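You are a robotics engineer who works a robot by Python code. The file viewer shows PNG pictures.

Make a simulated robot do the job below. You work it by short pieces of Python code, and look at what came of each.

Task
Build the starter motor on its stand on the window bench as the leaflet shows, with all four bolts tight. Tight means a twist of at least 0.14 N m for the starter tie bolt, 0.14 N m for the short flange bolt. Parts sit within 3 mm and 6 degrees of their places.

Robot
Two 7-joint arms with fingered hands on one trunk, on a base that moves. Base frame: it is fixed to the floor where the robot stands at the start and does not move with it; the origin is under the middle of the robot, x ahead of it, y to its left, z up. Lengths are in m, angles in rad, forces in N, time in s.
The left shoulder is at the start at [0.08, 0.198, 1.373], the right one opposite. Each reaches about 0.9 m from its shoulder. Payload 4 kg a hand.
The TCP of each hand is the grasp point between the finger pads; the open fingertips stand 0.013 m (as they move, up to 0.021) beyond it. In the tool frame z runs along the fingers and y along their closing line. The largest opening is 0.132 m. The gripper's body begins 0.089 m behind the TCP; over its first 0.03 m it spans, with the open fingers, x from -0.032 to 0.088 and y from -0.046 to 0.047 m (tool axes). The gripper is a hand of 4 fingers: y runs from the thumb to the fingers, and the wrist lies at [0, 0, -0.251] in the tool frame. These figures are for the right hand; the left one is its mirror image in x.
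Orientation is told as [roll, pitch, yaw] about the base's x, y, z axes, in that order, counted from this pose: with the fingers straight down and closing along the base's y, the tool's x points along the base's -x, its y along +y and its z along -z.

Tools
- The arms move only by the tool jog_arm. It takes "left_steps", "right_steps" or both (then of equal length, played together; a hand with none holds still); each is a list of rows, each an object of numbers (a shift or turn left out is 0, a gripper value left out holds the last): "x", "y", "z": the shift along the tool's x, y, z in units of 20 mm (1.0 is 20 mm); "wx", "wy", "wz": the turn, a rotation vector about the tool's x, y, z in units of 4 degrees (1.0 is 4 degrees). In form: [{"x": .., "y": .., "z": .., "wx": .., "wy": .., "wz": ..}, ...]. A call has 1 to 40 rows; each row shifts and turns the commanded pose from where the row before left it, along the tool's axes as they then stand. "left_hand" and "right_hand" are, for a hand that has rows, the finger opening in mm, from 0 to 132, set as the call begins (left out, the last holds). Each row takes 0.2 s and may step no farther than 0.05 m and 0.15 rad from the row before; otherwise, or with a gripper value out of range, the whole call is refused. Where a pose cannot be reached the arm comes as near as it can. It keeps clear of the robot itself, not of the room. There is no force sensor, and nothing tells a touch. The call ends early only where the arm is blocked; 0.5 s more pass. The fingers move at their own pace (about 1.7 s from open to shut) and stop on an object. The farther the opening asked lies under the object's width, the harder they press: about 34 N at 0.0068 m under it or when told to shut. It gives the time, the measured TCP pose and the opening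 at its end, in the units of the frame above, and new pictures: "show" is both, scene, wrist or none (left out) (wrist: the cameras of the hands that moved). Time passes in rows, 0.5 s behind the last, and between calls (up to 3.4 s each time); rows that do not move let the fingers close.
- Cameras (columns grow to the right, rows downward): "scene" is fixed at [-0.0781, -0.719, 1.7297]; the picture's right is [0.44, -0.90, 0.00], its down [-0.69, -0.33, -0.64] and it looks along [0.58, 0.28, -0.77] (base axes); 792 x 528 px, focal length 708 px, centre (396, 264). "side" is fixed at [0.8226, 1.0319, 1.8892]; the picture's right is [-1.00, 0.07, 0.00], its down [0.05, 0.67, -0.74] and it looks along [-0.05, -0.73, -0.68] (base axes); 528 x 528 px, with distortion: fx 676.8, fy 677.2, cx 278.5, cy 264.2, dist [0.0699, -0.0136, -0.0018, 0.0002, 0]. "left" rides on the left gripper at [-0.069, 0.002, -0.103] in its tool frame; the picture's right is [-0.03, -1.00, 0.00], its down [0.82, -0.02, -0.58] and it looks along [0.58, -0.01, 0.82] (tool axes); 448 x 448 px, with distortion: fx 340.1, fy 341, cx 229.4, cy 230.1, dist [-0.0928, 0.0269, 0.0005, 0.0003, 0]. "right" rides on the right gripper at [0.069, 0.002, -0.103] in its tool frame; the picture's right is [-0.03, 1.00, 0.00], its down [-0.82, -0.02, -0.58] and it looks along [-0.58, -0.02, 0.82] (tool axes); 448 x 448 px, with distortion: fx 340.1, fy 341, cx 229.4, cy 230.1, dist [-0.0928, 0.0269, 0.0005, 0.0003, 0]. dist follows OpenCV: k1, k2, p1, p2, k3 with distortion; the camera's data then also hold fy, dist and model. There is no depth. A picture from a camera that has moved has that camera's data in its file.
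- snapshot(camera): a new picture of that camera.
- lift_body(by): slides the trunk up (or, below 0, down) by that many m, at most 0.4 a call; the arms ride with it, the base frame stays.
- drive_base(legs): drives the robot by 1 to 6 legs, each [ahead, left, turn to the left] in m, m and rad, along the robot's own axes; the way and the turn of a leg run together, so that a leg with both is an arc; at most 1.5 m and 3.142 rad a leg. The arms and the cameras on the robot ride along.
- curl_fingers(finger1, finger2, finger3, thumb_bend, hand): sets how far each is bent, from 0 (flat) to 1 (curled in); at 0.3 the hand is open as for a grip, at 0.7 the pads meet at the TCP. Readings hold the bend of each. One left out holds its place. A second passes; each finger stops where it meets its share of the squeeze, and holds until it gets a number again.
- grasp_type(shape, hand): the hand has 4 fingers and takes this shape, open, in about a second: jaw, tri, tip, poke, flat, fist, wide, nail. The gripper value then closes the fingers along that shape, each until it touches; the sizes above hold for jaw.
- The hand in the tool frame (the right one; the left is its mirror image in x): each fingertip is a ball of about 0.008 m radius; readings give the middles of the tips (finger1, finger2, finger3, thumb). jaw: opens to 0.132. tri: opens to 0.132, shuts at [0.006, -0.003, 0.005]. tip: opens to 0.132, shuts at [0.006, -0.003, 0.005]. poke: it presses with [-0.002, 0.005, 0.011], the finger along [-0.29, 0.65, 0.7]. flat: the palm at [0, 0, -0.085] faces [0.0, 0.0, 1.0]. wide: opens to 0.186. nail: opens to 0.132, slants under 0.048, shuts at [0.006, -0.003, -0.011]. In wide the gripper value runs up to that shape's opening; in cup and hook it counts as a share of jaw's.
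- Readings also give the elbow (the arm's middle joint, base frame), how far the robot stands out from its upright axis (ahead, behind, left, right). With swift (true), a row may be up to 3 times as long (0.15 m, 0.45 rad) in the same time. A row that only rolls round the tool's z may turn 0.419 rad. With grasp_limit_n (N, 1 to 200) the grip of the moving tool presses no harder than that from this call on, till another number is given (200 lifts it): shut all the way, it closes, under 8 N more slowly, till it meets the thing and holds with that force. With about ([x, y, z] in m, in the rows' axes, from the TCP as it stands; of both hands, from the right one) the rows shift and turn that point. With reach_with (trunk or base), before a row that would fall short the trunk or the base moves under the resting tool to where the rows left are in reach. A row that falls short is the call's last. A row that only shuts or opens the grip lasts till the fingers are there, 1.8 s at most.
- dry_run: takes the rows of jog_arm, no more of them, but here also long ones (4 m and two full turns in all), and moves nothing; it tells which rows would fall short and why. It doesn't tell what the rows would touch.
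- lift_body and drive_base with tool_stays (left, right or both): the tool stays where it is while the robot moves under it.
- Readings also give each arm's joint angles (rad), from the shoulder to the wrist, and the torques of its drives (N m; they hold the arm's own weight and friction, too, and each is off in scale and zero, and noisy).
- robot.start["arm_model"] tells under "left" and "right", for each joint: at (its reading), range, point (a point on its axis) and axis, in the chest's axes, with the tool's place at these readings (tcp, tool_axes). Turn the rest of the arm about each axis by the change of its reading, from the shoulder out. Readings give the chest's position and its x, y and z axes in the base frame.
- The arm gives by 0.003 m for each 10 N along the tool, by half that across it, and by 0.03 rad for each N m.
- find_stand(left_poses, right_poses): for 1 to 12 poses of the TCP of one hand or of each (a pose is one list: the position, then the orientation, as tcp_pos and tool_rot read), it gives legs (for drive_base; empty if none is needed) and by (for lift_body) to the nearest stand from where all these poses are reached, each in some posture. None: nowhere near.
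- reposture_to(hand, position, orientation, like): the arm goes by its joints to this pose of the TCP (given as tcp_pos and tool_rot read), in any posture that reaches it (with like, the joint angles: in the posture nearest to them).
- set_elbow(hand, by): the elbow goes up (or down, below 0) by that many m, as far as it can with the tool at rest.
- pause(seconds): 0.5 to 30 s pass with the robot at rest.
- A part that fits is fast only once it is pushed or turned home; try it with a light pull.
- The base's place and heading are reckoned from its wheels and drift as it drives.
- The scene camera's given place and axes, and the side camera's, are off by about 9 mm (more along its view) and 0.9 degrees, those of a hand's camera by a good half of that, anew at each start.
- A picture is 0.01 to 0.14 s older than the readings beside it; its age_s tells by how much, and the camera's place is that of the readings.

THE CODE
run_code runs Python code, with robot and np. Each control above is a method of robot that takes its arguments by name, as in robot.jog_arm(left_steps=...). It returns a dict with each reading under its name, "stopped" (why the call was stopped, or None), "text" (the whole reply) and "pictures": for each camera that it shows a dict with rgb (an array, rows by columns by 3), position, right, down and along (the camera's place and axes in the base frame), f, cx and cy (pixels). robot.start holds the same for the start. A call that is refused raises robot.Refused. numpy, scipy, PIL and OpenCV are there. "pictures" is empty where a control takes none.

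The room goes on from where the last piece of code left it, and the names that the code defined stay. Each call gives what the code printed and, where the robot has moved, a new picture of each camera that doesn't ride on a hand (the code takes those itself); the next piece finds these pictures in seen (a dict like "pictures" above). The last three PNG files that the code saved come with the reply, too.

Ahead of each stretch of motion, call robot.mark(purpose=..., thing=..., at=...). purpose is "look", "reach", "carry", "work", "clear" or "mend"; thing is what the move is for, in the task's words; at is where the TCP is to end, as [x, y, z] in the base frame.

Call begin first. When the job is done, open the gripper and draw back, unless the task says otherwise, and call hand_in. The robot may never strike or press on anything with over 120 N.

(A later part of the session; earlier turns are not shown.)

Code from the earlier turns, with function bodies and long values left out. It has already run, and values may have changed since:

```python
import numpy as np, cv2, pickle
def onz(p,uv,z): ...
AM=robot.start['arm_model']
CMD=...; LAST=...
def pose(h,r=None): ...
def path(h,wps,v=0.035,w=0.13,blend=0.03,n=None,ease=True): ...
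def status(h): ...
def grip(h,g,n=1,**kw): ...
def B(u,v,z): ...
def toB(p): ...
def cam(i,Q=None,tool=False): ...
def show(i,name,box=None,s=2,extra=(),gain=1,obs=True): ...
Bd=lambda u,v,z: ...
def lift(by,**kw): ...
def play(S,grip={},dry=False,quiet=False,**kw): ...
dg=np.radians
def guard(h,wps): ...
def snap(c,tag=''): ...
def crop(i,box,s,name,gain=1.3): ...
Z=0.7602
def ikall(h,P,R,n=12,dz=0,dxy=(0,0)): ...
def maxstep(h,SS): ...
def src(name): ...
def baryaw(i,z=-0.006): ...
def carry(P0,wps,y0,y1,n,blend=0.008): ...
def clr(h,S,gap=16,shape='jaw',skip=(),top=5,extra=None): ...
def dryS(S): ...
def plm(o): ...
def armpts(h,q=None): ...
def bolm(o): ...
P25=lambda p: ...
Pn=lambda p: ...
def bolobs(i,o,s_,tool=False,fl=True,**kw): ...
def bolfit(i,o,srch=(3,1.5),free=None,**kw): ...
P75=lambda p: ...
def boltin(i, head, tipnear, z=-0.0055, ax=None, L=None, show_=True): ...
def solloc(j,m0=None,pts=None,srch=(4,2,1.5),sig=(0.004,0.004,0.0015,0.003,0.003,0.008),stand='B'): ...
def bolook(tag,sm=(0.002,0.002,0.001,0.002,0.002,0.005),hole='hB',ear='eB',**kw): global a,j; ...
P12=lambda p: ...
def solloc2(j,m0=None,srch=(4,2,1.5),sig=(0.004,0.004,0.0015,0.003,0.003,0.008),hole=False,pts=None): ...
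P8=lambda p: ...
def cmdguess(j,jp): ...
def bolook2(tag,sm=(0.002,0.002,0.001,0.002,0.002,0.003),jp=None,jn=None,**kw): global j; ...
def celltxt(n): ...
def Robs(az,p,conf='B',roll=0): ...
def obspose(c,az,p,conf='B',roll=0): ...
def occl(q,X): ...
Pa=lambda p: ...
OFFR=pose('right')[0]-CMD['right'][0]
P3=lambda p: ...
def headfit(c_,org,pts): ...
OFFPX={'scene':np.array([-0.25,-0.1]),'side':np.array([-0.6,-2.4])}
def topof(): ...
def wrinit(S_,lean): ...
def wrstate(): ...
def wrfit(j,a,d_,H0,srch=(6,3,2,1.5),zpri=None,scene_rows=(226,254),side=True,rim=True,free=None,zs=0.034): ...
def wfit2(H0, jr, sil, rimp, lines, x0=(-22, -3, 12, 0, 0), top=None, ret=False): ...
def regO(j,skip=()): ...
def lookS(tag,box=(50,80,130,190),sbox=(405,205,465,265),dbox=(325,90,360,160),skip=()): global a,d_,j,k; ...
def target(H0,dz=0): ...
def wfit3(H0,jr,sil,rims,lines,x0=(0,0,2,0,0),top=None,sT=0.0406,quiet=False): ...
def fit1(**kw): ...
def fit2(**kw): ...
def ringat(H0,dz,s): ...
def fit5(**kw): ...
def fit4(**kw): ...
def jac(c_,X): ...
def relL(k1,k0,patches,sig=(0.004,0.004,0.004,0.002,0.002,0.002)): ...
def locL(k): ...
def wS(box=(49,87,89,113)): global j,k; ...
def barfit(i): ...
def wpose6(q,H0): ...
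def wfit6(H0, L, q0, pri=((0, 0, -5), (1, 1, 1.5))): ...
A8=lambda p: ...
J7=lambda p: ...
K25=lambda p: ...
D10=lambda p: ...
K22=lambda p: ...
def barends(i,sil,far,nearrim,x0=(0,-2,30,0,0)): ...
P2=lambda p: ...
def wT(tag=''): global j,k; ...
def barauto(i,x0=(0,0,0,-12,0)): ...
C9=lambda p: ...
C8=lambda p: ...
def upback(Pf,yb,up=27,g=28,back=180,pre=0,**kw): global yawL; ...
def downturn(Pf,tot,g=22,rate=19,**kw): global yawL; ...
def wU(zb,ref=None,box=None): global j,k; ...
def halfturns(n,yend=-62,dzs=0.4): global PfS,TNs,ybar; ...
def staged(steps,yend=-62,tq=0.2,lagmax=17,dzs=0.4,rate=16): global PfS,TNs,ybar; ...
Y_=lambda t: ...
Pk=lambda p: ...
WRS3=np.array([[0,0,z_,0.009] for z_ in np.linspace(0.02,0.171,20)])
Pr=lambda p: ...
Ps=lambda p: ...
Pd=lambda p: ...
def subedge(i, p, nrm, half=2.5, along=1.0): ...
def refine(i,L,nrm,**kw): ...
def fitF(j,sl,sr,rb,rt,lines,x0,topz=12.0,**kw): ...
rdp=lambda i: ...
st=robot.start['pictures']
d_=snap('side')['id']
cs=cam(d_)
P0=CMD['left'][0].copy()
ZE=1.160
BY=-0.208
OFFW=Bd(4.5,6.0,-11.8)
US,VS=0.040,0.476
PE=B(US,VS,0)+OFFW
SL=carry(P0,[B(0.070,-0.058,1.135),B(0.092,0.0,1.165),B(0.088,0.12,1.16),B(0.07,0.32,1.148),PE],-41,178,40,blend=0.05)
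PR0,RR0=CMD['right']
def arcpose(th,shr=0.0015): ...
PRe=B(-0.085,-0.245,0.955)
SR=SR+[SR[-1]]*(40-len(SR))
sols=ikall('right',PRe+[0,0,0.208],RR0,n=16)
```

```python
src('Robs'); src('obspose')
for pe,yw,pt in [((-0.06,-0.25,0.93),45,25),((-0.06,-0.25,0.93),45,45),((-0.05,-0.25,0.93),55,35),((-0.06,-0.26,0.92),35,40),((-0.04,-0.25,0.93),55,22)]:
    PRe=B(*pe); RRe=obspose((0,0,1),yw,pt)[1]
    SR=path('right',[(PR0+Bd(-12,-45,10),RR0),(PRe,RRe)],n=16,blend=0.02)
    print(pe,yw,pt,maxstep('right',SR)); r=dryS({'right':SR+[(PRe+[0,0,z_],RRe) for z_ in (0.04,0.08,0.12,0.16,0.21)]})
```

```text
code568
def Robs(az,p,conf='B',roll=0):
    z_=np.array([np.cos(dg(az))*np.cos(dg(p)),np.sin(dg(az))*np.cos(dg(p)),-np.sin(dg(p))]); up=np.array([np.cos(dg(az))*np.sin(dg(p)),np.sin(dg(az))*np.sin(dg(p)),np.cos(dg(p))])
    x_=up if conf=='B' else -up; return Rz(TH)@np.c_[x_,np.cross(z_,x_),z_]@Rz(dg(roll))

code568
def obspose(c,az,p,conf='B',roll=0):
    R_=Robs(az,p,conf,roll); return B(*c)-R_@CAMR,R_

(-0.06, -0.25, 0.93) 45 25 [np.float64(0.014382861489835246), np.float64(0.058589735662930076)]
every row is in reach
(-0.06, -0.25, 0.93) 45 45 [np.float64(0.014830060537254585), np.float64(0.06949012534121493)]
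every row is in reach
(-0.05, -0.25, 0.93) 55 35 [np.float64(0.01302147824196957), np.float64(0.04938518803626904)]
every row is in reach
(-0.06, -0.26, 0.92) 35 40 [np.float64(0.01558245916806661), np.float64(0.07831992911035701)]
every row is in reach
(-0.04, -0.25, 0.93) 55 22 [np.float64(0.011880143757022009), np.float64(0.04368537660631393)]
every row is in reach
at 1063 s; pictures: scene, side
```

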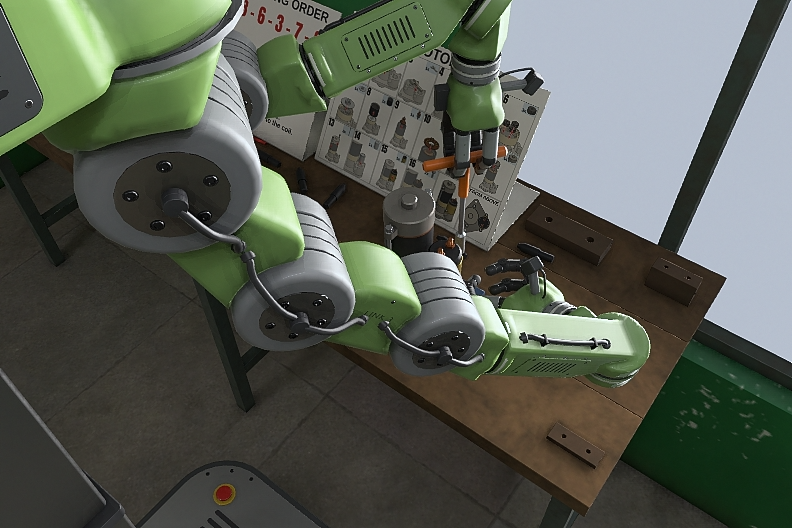

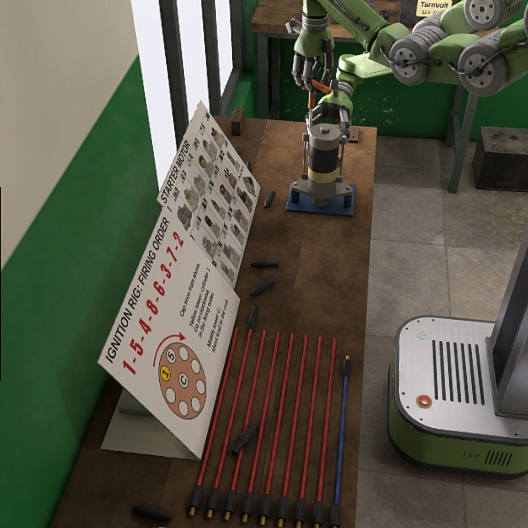

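```python
PRe=B(-0.06,-0.26,0.93); RRe=Robs(45,35)
SR=path('right',[(PR0+Bd(-12,-45,10),RR0),(PRe,RRe)],n=16,blend=0.02)
r=dryS({'right':SR+[(PRe+[0,0,z_],RRe) for z_ in (0.04,0.08,0.12,0.16,0.21)]})
SR=SR+[SR[-1]]*(40-len(SR))
clr('right',[(P+OFFR,R_) for P,R_ in SR[:8]],gap=60,shape='jaw'); clr('right',[(P+OFFR,R_) for P,R_ in SR[:8]],gap=35,shape='jaw'); r=dryS({'left':SL,'right':SR})
assert 'every row' in r['text']
robot.mark(purpose='carry',thing='socket wrench back to its place on the bench',at=arcpose(85.3).tolist())
r=play({'left':SL,'right':SR},{'right':60}); yawL=178
k=snap('left','back0')['id']; j=snap('right','final')['id']; d_=snap('side')['id']
print(baryaw(k,-0.009),np.round(np.array(LAST['left_fingertips'])*1000,1).tolist(),LAST['chest position'],LAST['left_joint angles'],LAST['right_joint angles'])
crop(k,(0,0,448,448),2,'a.png'); crop(j,(0,0,448,448),2,'b.png')
```

```text
every row is in reach
right clear: [('sol', 13.2, 0, [18, -38, 5]), ('bore', 26.9, 0, [-18, -38, 5]), ('bn', 33.9, 0, [18, -38, 5]), ('tB', 37.8, 0, [18, -38, 5]), ('flange', 38.4, 0, [-18, -38, 5])]
right clear: [('sol', 11.5, 0, [18, -26, 5]), ('bore', 25.5, 0, [-18, -26, 5]), ('flange', 38.6, 0, [-18, -26, 5]), ('tB', 39.2, 0, [18, -26, 5]), ('bn', 40.8, 0, [18, -26, 5])]
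every row is in reach
left pos [0.7393 0.0464 1.1604] rpy [0.004 0.001 2.892] | meas-cmd mm [-2.3 -5.   0.4] mrad [ -4.1  -0.  -11.7] w 0.0001 t 1072.0
right pos [ 0.4853 -0.6567  0.924 ] rpy [-0.014  0.964 -2.575] | meas-cmd mm [-4.4 -2.4 -6. ] mrad [ 8.9  0.9 -4.3] w 0.0601 t 1072.0
(np.float64(3.5), np.float64(2.15)) [[-17.6, 6.2, 5.9], [18.7, 6.3, 5.0], [17.9, -4.1, 6.1], [-19.5, -3.5, 5.5]] [np.float64(0.14366883975189712), np.float64(-0.21018756679208078), np.float64(1.4319999999999997)] [0.375, 0.168, 1.473, 0.37, 2.002, 2.697, 0.007] [1.005, -0.239, 0.768, 0.913, 1.635, -2.068, 0.473]
at 1072 s; pictures: scene, side, a.png, b.png
```

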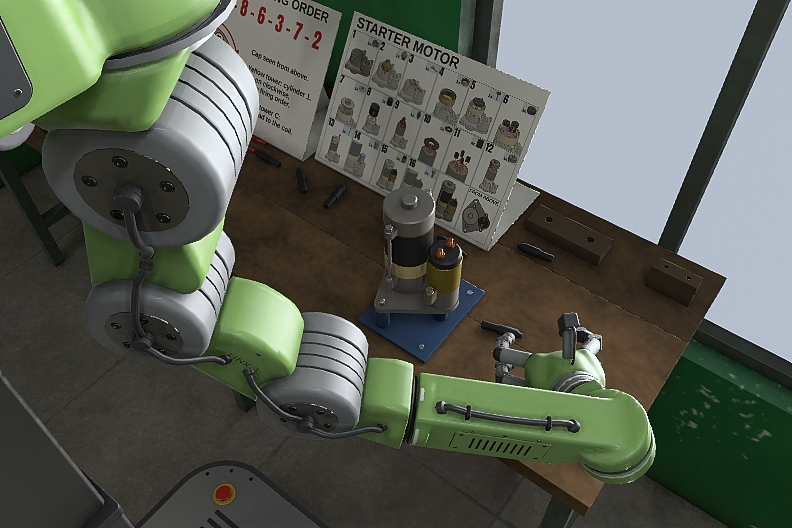

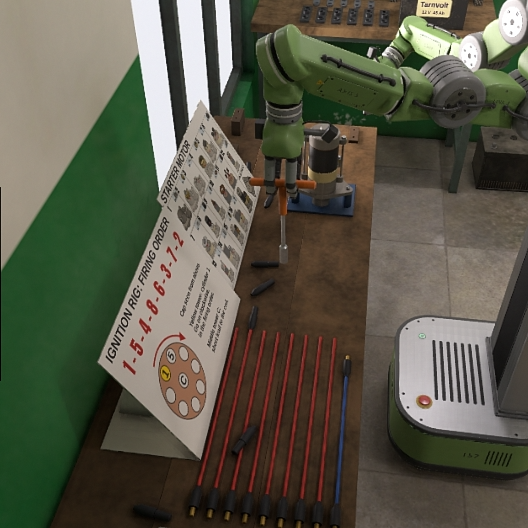

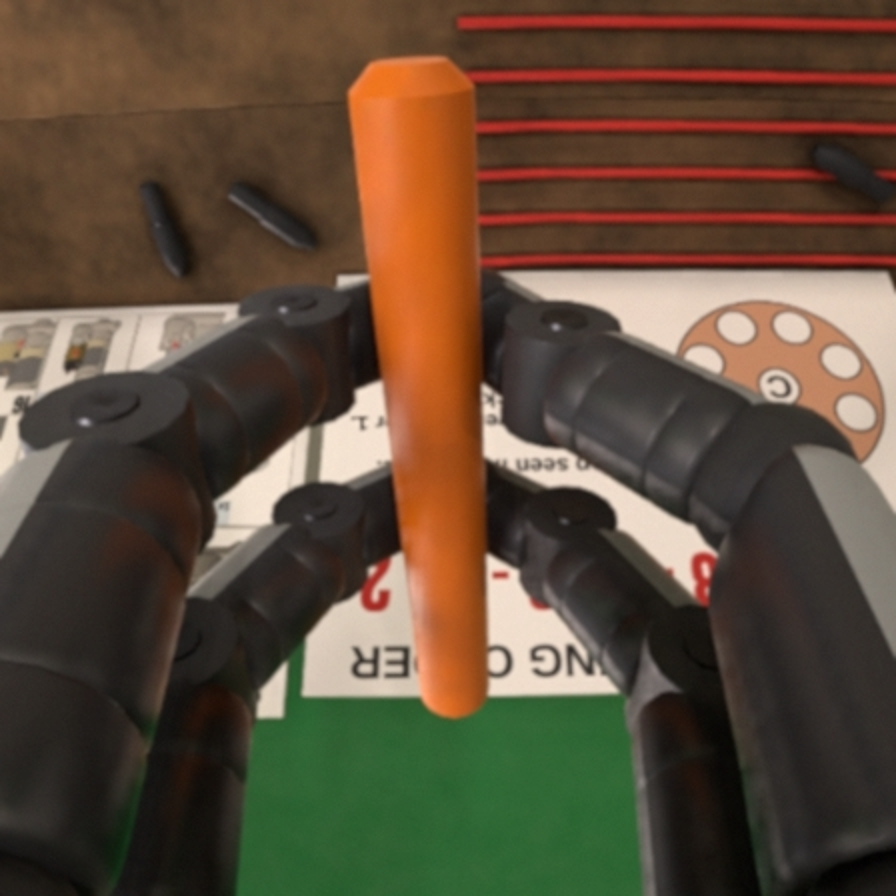

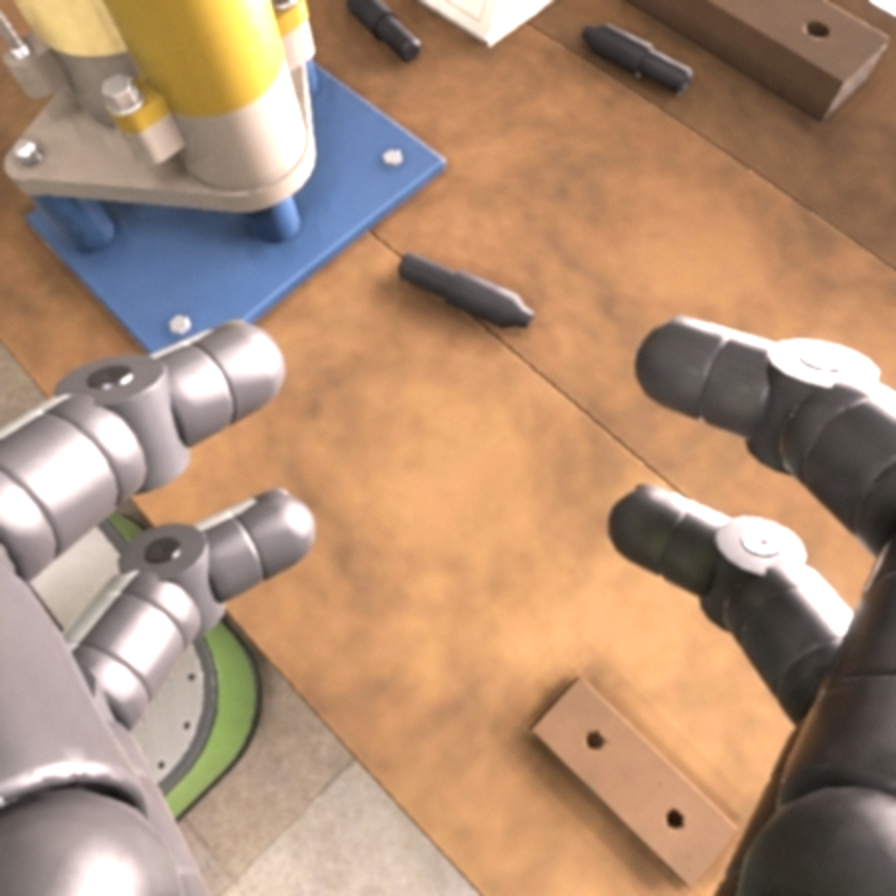

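```python
print(np.round(armpts('right'),3).tolist()); print(np.round(armpts('left'),3).tolist())
sols=ikall('right',PRe+[0,0,0.208],RRe,n=16)
for q in sols[:6]: print(np.round(q,2).tolist(),np.round(armpts('right',q)[[3,4,5]]-[0,0,0.208],3).tolist())
r=dryS({'right':[(PRe+[0,0,z_],RRe) for z_ in (0.04,0.08,0.12,0.16,0.21)]})
r=dryS({'left':[(arcpose(th)-[0,0,BY],Y_(178)) for th in (0,15,30,45,60,70,78,85.3)]})
```

```text
[[-0.411, -0.091, 1.532], [-0.411, -0.091, 1.432], [-0.433, -0.058, 1.269], [-0.371, -0.156, 1.142], [-0.322, -0.234, 1.094], [-0.212, -0.408, 1.068], [-0.171, -0.367, 1.028]]
[[-0.41, 0.304, 1.532], [-0.41, 0.304, 1.432], [-0.384, 0.314, 1.266], [-0.23, 0.374, 1.314], [-0.134, 0.412, 1.323], [0.041, 0.48, 1.411], [0.041, 0.48, 1.341]]
[0.99, -0.34, 1.1, 1.27, 2.17, -2.64, 1.39] [[-0.364, -0.164, 0.97], [-0.307, -0.25, 0.981], [-0.206, -0.405, 1.074]]
every row is in reach
every row is in reach
at 1072 s; pictures: scene, side
```

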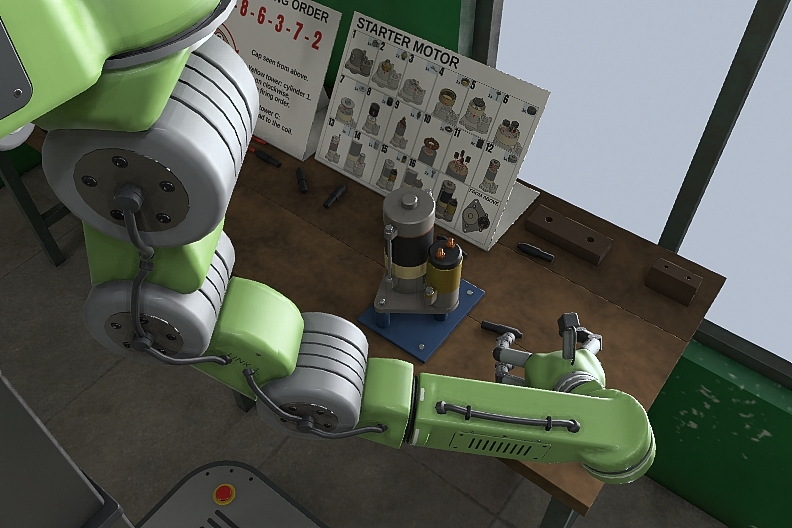

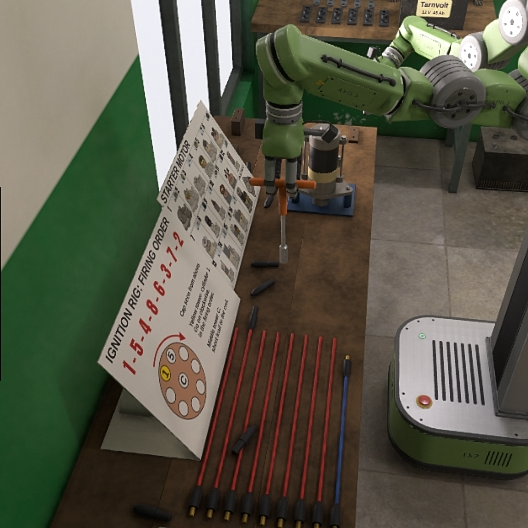

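```python
aF=snap('scene','finished')['id']; crop(aF,(340,160,540,370),5,'a.png',1.4)
r=lift(BY,tool_stays='right')
k=snap('left','back1')['id']; d_=snap('side')['id']
print(toB(CMD['left'][0]),toB(pose('left')[0]),baryaw(k,-0.009),np.round(np.array(LAST['left_fingertips'])*1000,1).tolist(),LAST['right_joint angles'])
crop(k,(0,0,448,448),2,'b.png'); show(d_,'c.png',(220,230,340,440),5,gain=1.3,extra=[np.array([B(US,VS,Z),B(US,VS,Z+0.013),B(US,VS,Z+0.203)])],obs=False)
```

```text
chest [np.float64(0.14458669298384944), np.float64(-0.21117120567124056), np.float64(1.3661999999999999)] [-0.776, 0.064]
left pos [0.7393 0.0463 1.0804] rpy [0.004 0.001 2.892] | meas-cmd mm [ -2.3  -5.1 128.4] mrad [ -4.1  -0.  -11.7] w 0.0001 t 1076.0
right pos [ 0.4842 -0.6563  0.9252] rpy [-0.016  0.961 -2.574] | meas-cmd mm [-5.5 -2.  -4.8] mrad [ 8.3  4.1 -1.7] w 0.0601 t 1076.0
[0.0445 0.482  0.952 ] [0.0432 0.4765 1.0804] (np.float64(3.5), np.float64(2.39)) [[-17.6, 6.2, 5.9], [18.7, 6.3, 5.0], [17.9, -4.1, 6.1], [-19.5, -3.5, 5.5]] [1.005, -0.314, 0.866, 1.091, 1.775, -2.255, 0.749]
at 1076 s; pictures: scene, side, a.png, b.png, c.png
```

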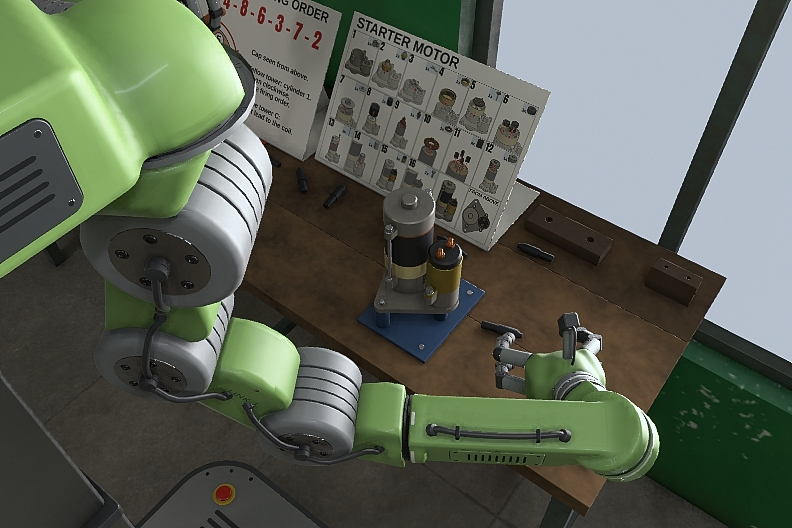

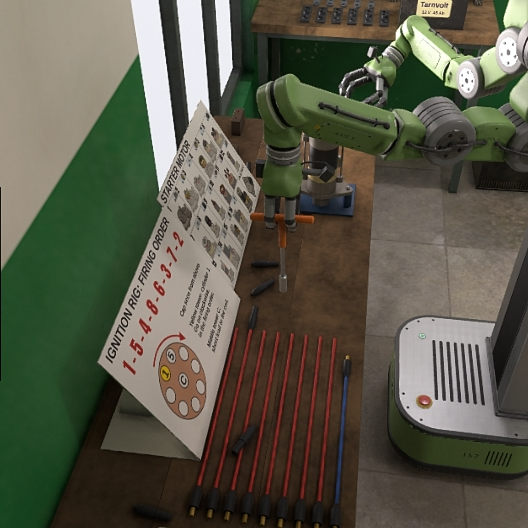

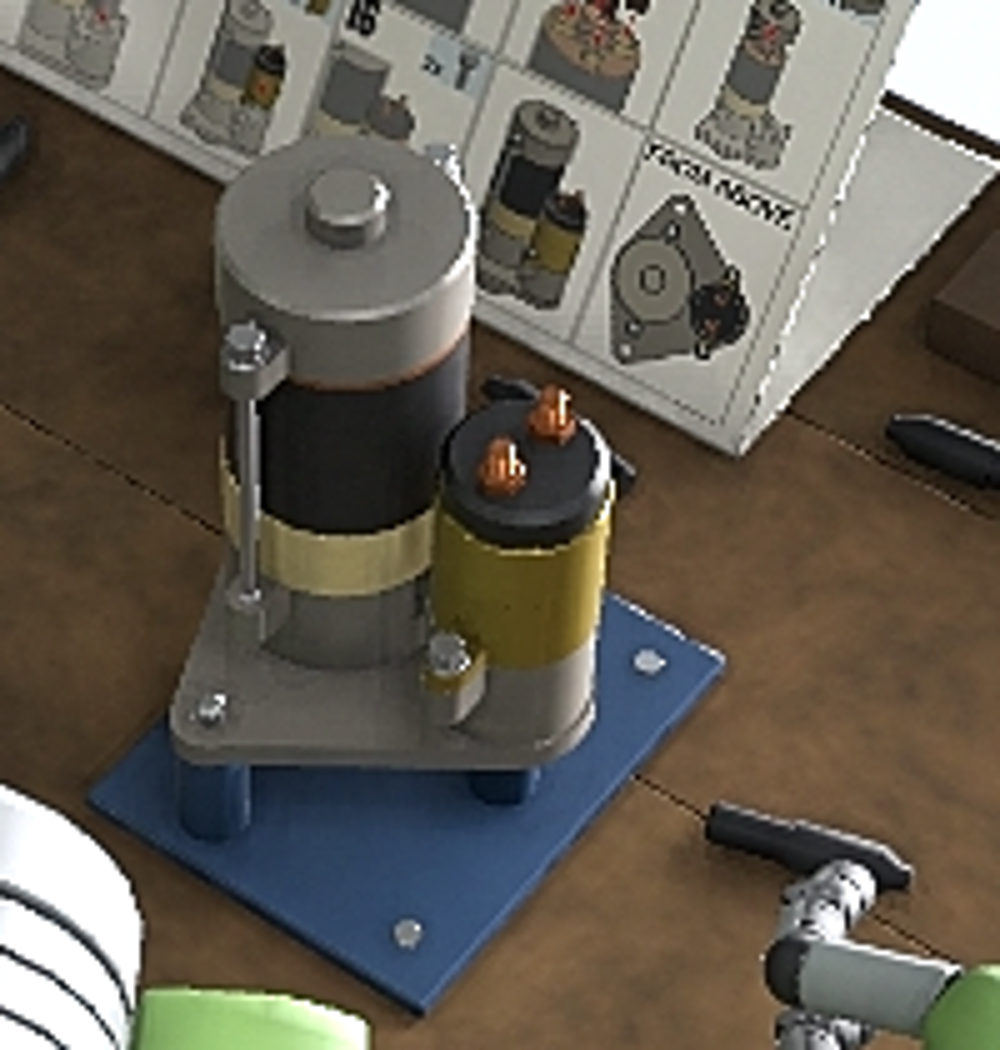

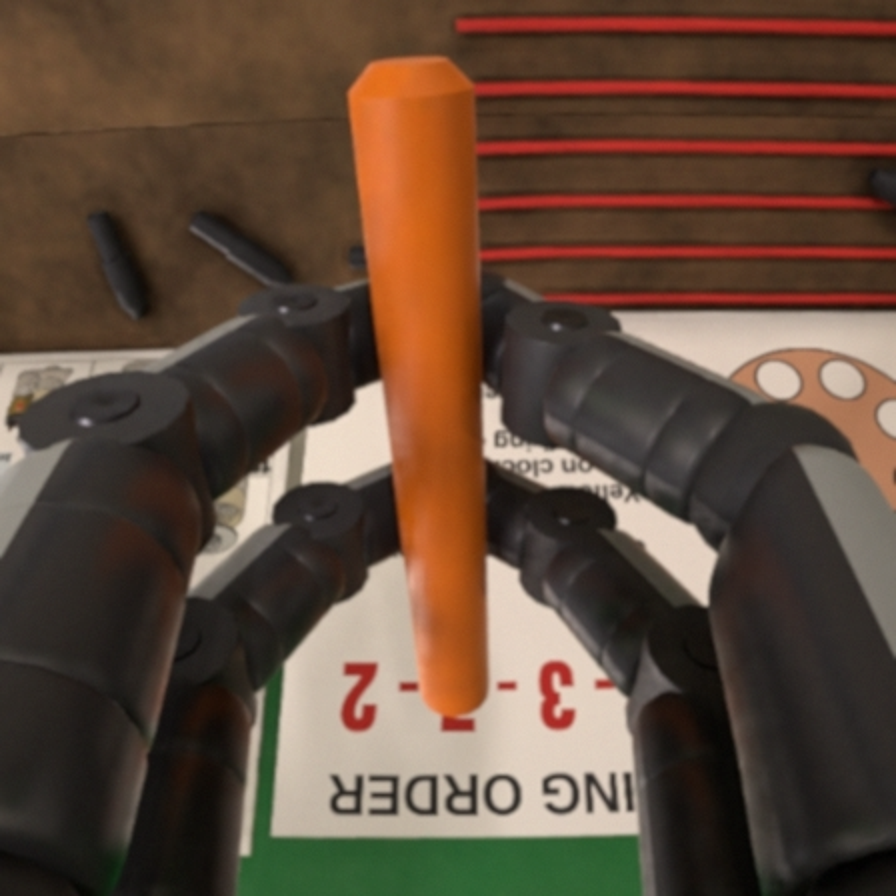

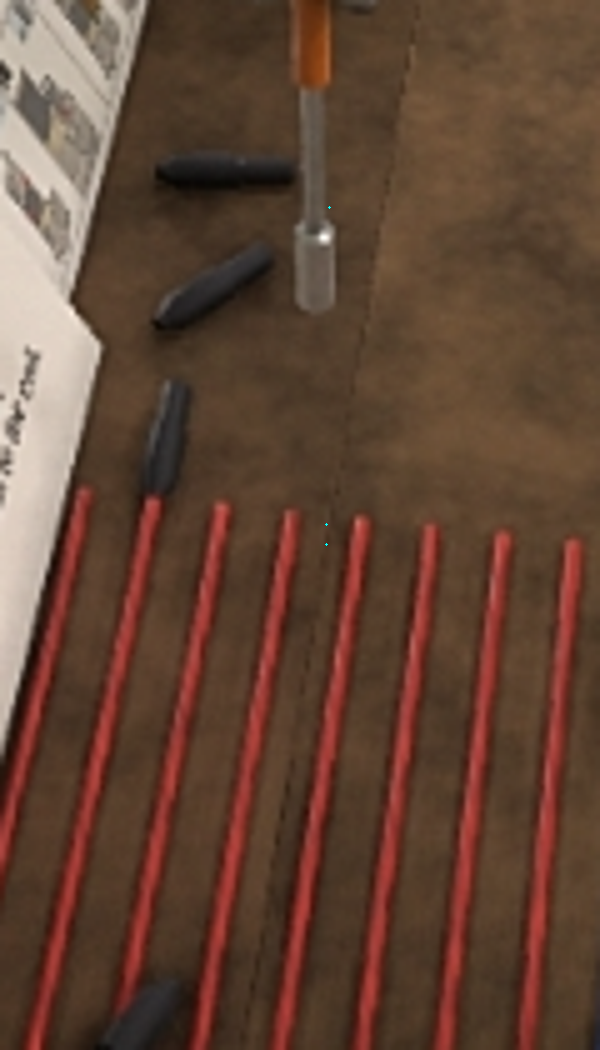

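```python
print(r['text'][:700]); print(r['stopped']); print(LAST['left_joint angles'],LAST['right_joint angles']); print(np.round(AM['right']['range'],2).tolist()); src('resync'); src('torows'); src('status')
```

```text
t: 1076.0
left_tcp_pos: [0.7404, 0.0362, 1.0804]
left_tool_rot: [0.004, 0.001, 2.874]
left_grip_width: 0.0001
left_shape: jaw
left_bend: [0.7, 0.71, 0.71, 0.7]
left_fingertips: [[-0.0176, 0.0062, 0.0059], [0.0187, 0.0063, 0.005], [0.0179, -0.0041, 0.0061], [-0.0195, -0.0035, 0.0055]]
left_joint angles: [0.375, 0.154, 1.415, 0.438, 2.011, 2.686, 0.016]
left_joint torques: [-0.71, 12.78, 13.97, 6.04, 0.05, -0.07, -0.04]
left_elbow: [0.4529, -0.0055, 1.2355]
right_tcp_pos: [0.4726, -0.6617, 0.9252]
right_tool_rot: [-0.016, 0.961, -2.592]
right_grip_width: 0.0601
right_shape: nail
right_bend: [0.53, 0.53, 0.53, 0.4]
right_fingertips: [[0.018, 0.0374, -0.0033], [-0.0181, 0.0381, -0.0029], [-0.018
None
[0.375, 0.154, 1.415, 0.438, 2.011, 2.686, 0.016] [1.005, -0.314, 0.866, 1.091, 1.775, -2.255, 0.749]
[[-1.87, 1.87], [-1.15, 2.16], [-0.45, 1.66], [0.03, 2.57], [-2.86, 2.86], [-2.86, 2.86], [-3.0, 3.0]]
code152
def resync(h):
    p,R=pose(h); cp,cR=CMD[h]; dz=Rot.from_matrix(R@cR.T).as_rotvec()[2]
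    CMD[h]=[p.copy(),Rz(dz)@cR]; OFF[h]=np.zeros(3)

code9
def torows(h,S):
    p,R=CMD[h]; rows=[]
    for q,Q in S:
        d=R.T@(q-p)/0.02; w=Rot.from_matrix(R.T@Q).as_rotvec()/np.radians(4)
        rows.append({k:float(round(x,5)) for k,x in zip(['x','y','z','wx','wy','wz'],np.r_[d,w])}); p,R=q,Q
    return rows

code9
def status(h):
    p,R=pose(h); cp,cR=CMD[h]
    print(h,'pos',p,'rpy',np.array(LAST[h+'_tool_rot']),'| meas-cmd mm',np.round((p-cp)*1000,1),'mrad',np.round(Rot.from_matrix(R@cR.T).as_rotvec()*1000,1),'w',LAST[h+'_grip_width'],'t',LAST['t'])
at 1076 s; pictures: none, as the robot has not moved
```

```python
print(r['text'][700:]); print([k_ for k_ in r.keys()]); src('_play')
```

```text
3, -0.0377, -0.0028], [0.018, -0.0389, -0.003]]
right_joint angles: [1.005, -0.314, 0.866, 1.091, 1.775, -2.255, 0.749]
right_joint torques: [0.1, 8.84, 9.97, 6.64, 1.02, 0.57, 0.14]
right_elbow: [0.196, -0.4817, 1.0832]
right hand out of reach, approached as far as the arm can: row 1
trunk travel left (down, up): [-0.776, 0.064]
robot x, y, heading: [0.1377, -0.2084, -0.219]
stands out: [0.583, 0.275, 0.426, 0.57]
chest position: [0.1411, -0.2105, 1.3662]
chest axes: [[0.975, -0.222, -0.0021], [0.222, 0.975, 0.0], [0.002, -0.0005, 1.0]]
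['stopped', 'text', 't', 'left_tcp_pos', 'left_tool_rot', 'left_grip_width', 'left_shape', 'left_bend', 'left_fingertips', 'left_joint angles', 'left_joint torques', 'left_elbow', 'right_tcp_pos', 'right_tool_rot', 'right_grip_width', 'right_shape', 'right_bend', 'right_fingertips', 'right_joint angles', 'right_joint torques', 'right_elbow', 'right hand out of reach, approached as far as the arm can', 'trunk travel left (down, up)', 'robot x, y, heading', 'stands out', 'chest position', 'chest axes', 'pictures']
None
at 1076 s; pictures: none, as the robot has not moved
```

```python
CMD['left'][0]=CMD['left'][0].copy(); CMD['left'][0][2]=1.080
PRe2=B(-0.115,-0.30,1.02); RRe2=Robs(22,40)
SR=path('right',[(PRe2,RRe2)],n=8); print(maxstep('right',SR)); r=dryS({'right':SR})
sols=ikall('right',PRe2,RRe2,n=16); print([np.round(q,2).tolist() for q in sols][:4])
if 'every row' in r['text']:
    robot.mark(purpose='clear',thing='right hand away from the starter motor',at=PRe2.tolist())
    r=play({'right':SR}); status('left'); print(LAST['chest position'],LAST['right_joint angles'],r['stopped'])
```

```text
[np.float64(0.01880085695446421), np.float64(0.06844614624821237)]
every row is in reach
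[[1.17, -0.64, 1.1, 1.5, 1.74, -2.28, 1.14]]
right pos [ 0.4232 -0.686   1.014 ] rpy [-0.014  0.875 -2.974] | meas-cmd mm [-4.6 -3.6 -6. ] mrad [ 9.3 -0.7 -2.6] w 0.0601 t 1078.1
left pos [0.7395 0.0465 1.0803] rpy [0.004 0.001 2.892] | meas-cmd mm [-2.1 -4.9  0.3] mrad [ -4.1  -0.  -11.7] w 0.0001 t 1078.1
[np.float64(0.1443813256745699), np.float64(-0.21087485407553153), np.float64(1.3661999999999999)] [1.192, -0.672, 1.164, 1.433, 1.731, -2.271, 1.101] None
at 1078 s; pictures: scene, side
```

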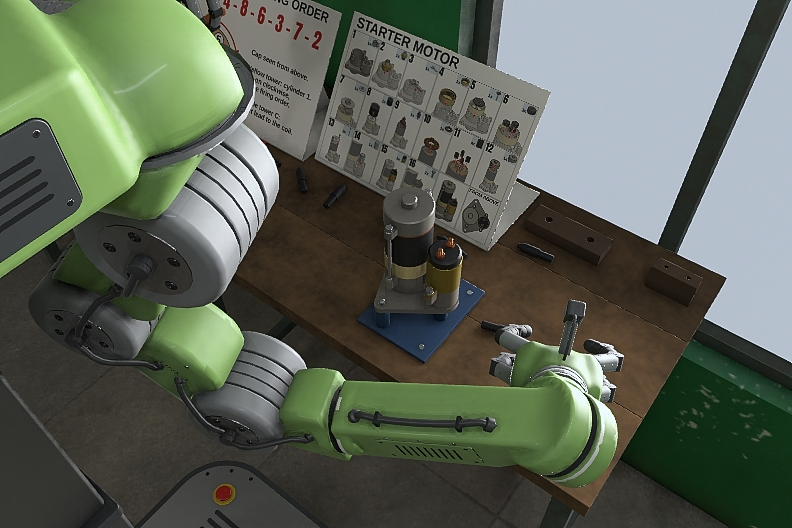

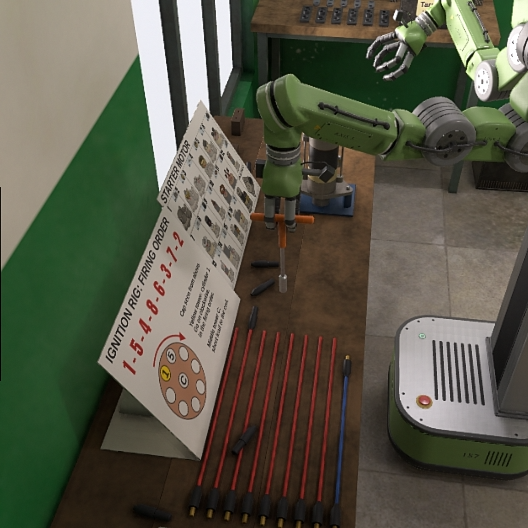

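```python
BY2=-0.128
r=dryS({'left':[(arcpose(th)-[0,0,BY2],Y_(178)) for th in (0,15,30,45,60,70,78,85.3)]})
if 'every row' in r['text']:
    robot.mark(purpose='carry',thing='socket wrench back to its place on the bench',at=arcpose(85.3).tolist())
    r=lift(BY2)
    k=snap('left','back2')['id']; d_=snap('side')['id']
    print(toB(CMD['left'][0]),toB(pose('left')[0]),baryaw(k,-0.009),np.round(np.array(LAST['left_fingertips'])*1000,1).tolist())
    crop(k,(0,0,448,448),2,'b.png'); show(d_,'c.png',(220,230,340,440),5,gain=1.3,extra=[np.array([B(US,VS,Z),B(US,VS,Z+0.013),B(US,VS,Z+0.203)])],obs=False)
```

```text
every row is in reach
chest [np.float64(0.1432725043557507), np.float64(-0.21039473400416187), np.float64(1.2405999999999997)] [-0.648, 0.192]
left pos [0.7394 0.0477 0.9536] rpy [0.004 0.001 2.892] | meas-cmd mm [-2.3 -3.7  1.6] mrad [ -4.1  -0.  -11.7] w 0.0001 t 1080.1
right pos [ 0.4216 -0.685   0.8875] rpy [-0.013  0.874 -2.972] | meas-cmd mm [-6.2 -2.6 -4.5] mrad [ 8.5  0.1 -1.4] w 0.0601 t 1080.1
[0.0445 0.482  0.952 ] [0.043  0.4779 0.9536] (np.float64(3.9), np.float64(1.98)) [[-17.6, 6.2, 5.9], [18.7, 6.3, 5.0], [17.9, -4.1, 6.1], [-19.5, -3.5, 5.5]]
at 1080 s; pictures: scene, side, b.png, c.png
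```

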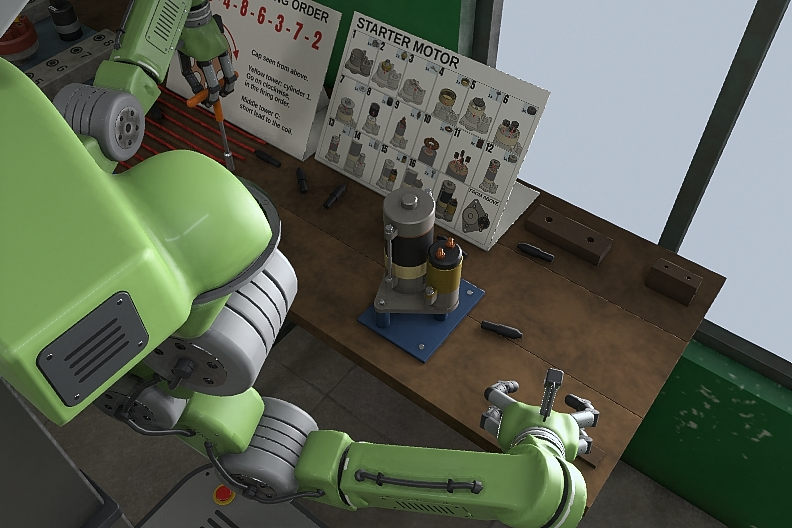

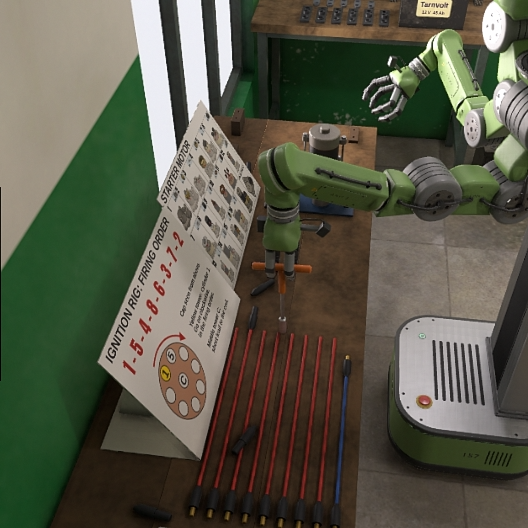

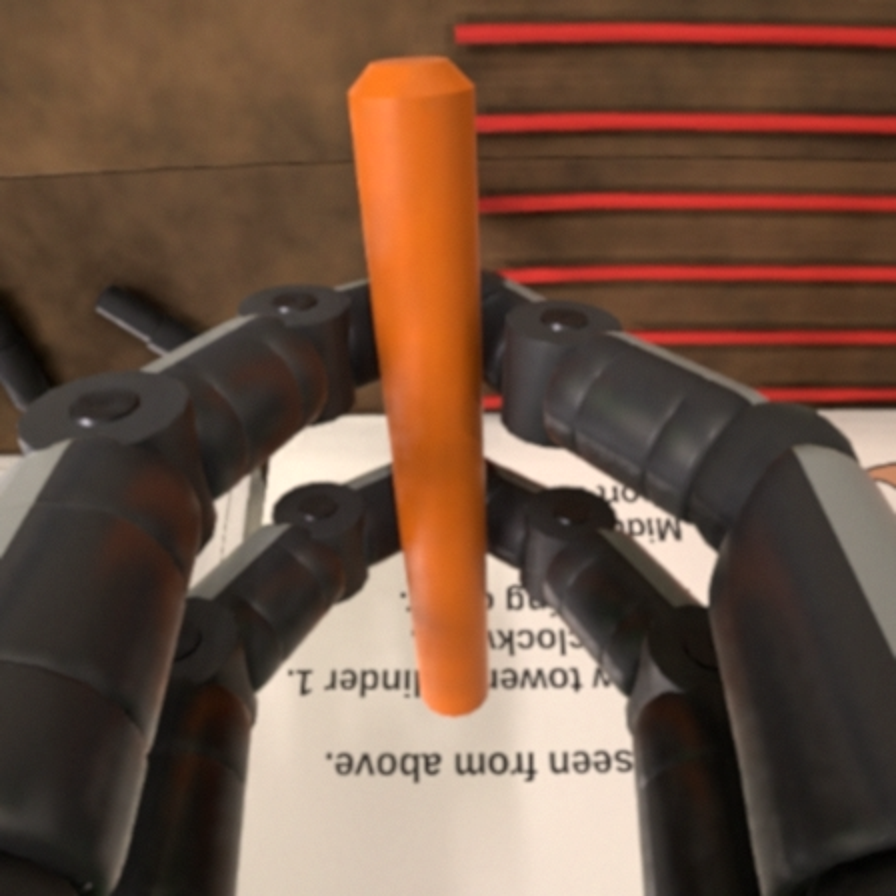

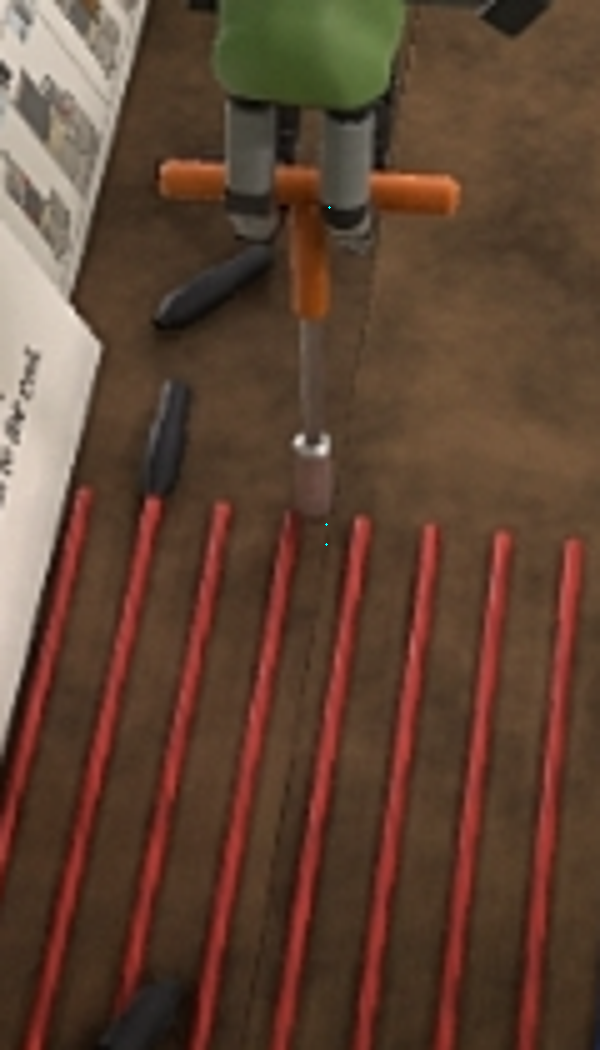

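```python
P0=CMD['left'][0].copy(); Rw=Y_(178); Pt=arcpose(0,0.002)
S=[(P0+(Pt-P0)*f,Rw) for f in (0.25,0.6,0.87)]+[(arcpose(0.5,0.002),Rw)]
n=24; vel=np.ones(n); vel[:4]=[0.25,0.5,0.7,0.9]; vel[-6:]=[0.85,0.7,0.55,0.4,0.28,0.16]
S+=[(arcpose(0.5+84.5*f,0.002),Rw) for f in np.cumsum(vel)/vel.sum()]
print(maxstep('left',S),toB(S[-1][0])); r=dryS({'left':S}); assert 'every row' in r['text']
r=play({'left':S}); print([k_ for k_ in r.keys() if 'reach' in k_ or 'stopped' in k_],r['stopped'])
k=snap('left','back3')['id']; d_=snap('side')['id']
print(toB(CMD['left'][0]),toB(pose('left')[0]),np.round(np.array(LAST['left_fingertips'])*1000,1).tolist(),LAST['left_joint torques'])
crop(k,(0,0,448,448),2,'b.png'); crop(d_,(200,280,360,470),5,'c.png',1.3)
```

```text
[np.float64(0.014490038826470304), 0] [0.0445 0.6784 0.7729]
every row is in reach
left pos [0.7807 0.2372 0.7757] rpy [0.006 0.001 2.891] | meas-cmd mm [-0.6 -6.6  2.8] mrad [ -6.1   0.5 -12.7] w 0.0001 t 1085.9
['stopped'] None
[0.0445 0.6784 0.7729] [0.0453 0.6718 0.7757] [[-17.6, 6.2, 5.9], [17.9, 4.1, 5.0], [18.6, -4.3, 3.8], [-19.5, -3.5, 5.5]] [0.13, 15.61, 11.79, 4.65, -0.24, -0.56, -0.03]
at 1086 s; pictures: scene, side, b.png, c.png
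```

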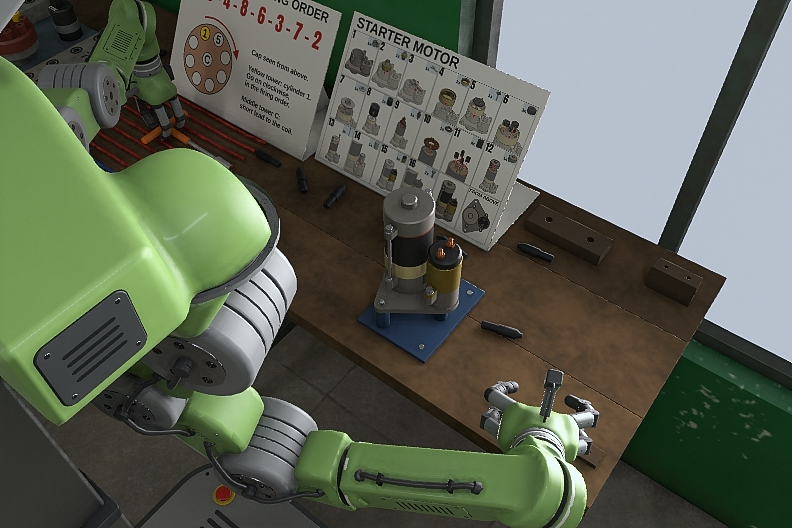

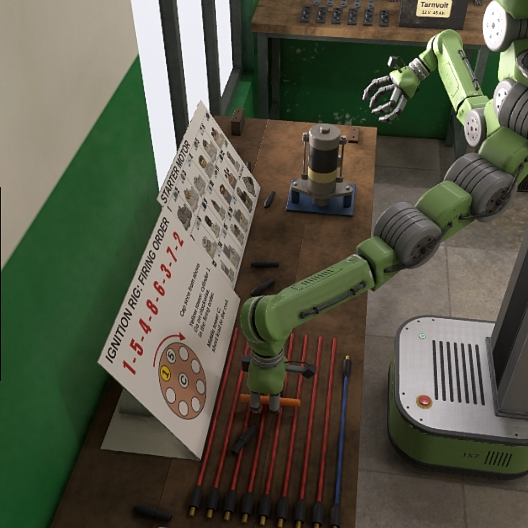

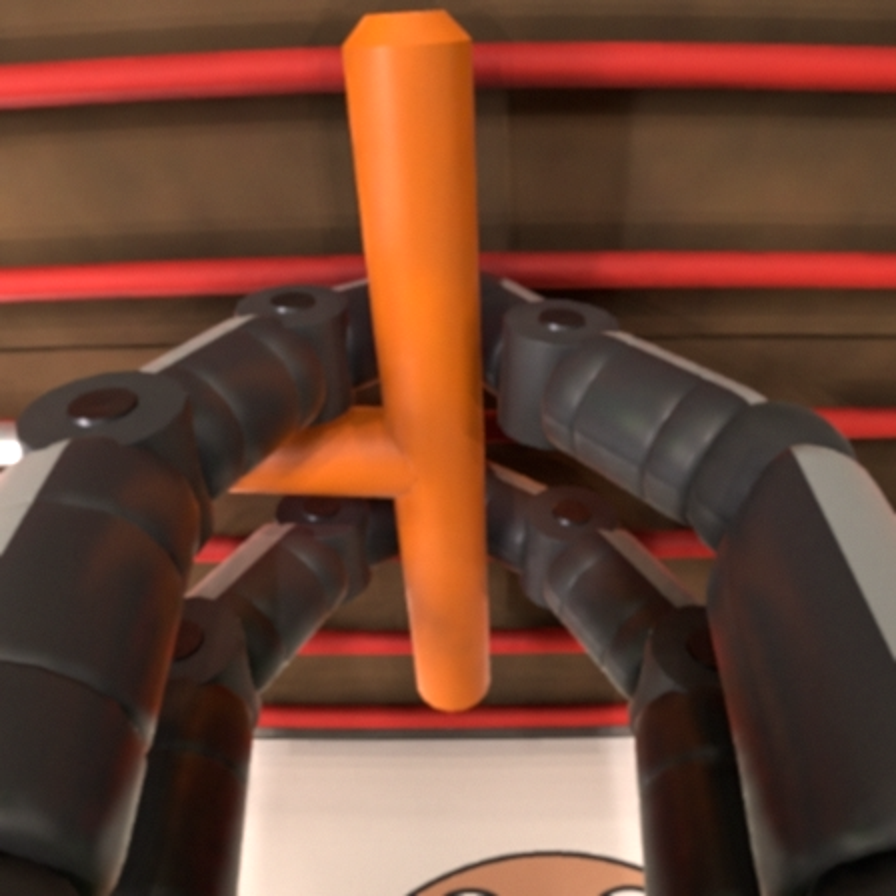

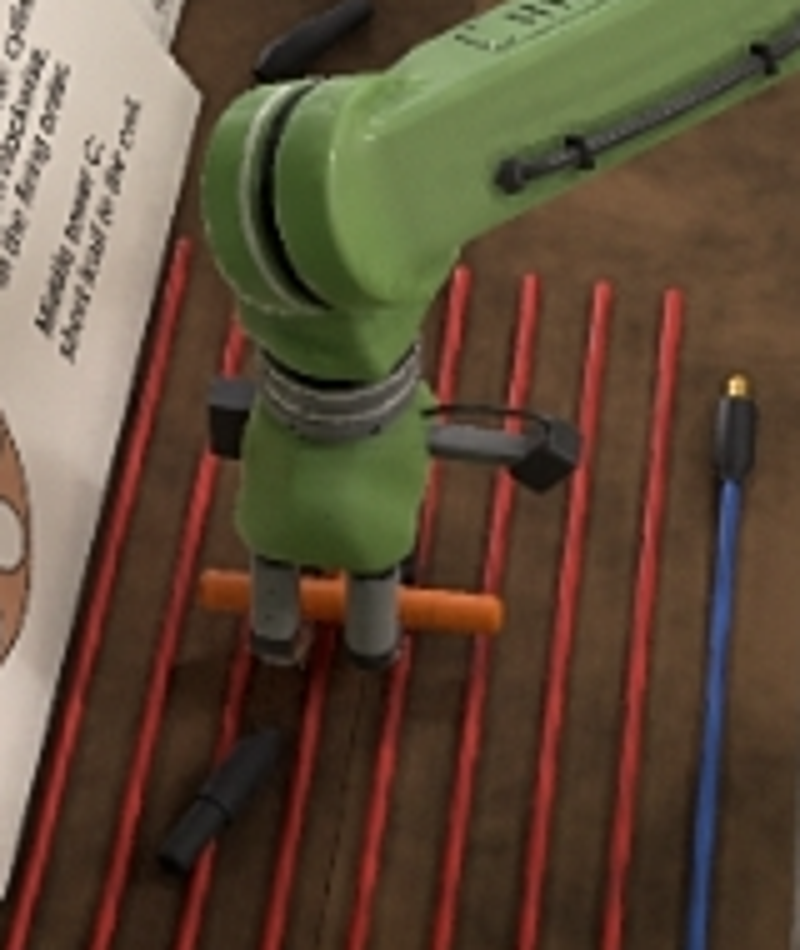

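```python
P0=CMD['left'][0].copy(); PLe=B(-0.03,0.60,0.93)
robot.mark(purpose='clear',thing='socket wrench',at=PLe.tolist())
grip('left',12,quiet=True)
S=[(P0,Rw)]*2+[(P0+[0,0,z_],Rw) for z_ in (0.003,0.009,0.018,0.029,0.040)]
r=play({'left':S},{'left':26})
k=snap('left','back4')['id']; d_=snap('side')['id']
crop(k,(0,0,448,448),2,'b.png'); crop(d_,(200,280,360,470),5,'c.png',1.3)
```

```text
tips [[-17.4, 14.5, 4.0], [18.5, 12.7, 4.3], [17.9, -13.7, 4.8], [-19.4, -13.6, 4.8]] [0.67, 0.68, 0.67, 0.66]
left pos [0.7805 0.2373 0.8129] rpy [0.008 0.    2.89 ] | meas-cmd mm [-0.8 -6.4 -0. ] mrad [ -7.8   1.9 -13.6] w 0.0268 t 1090.0
at 1090 s; pictures: scene, side, b.png, c.png
```

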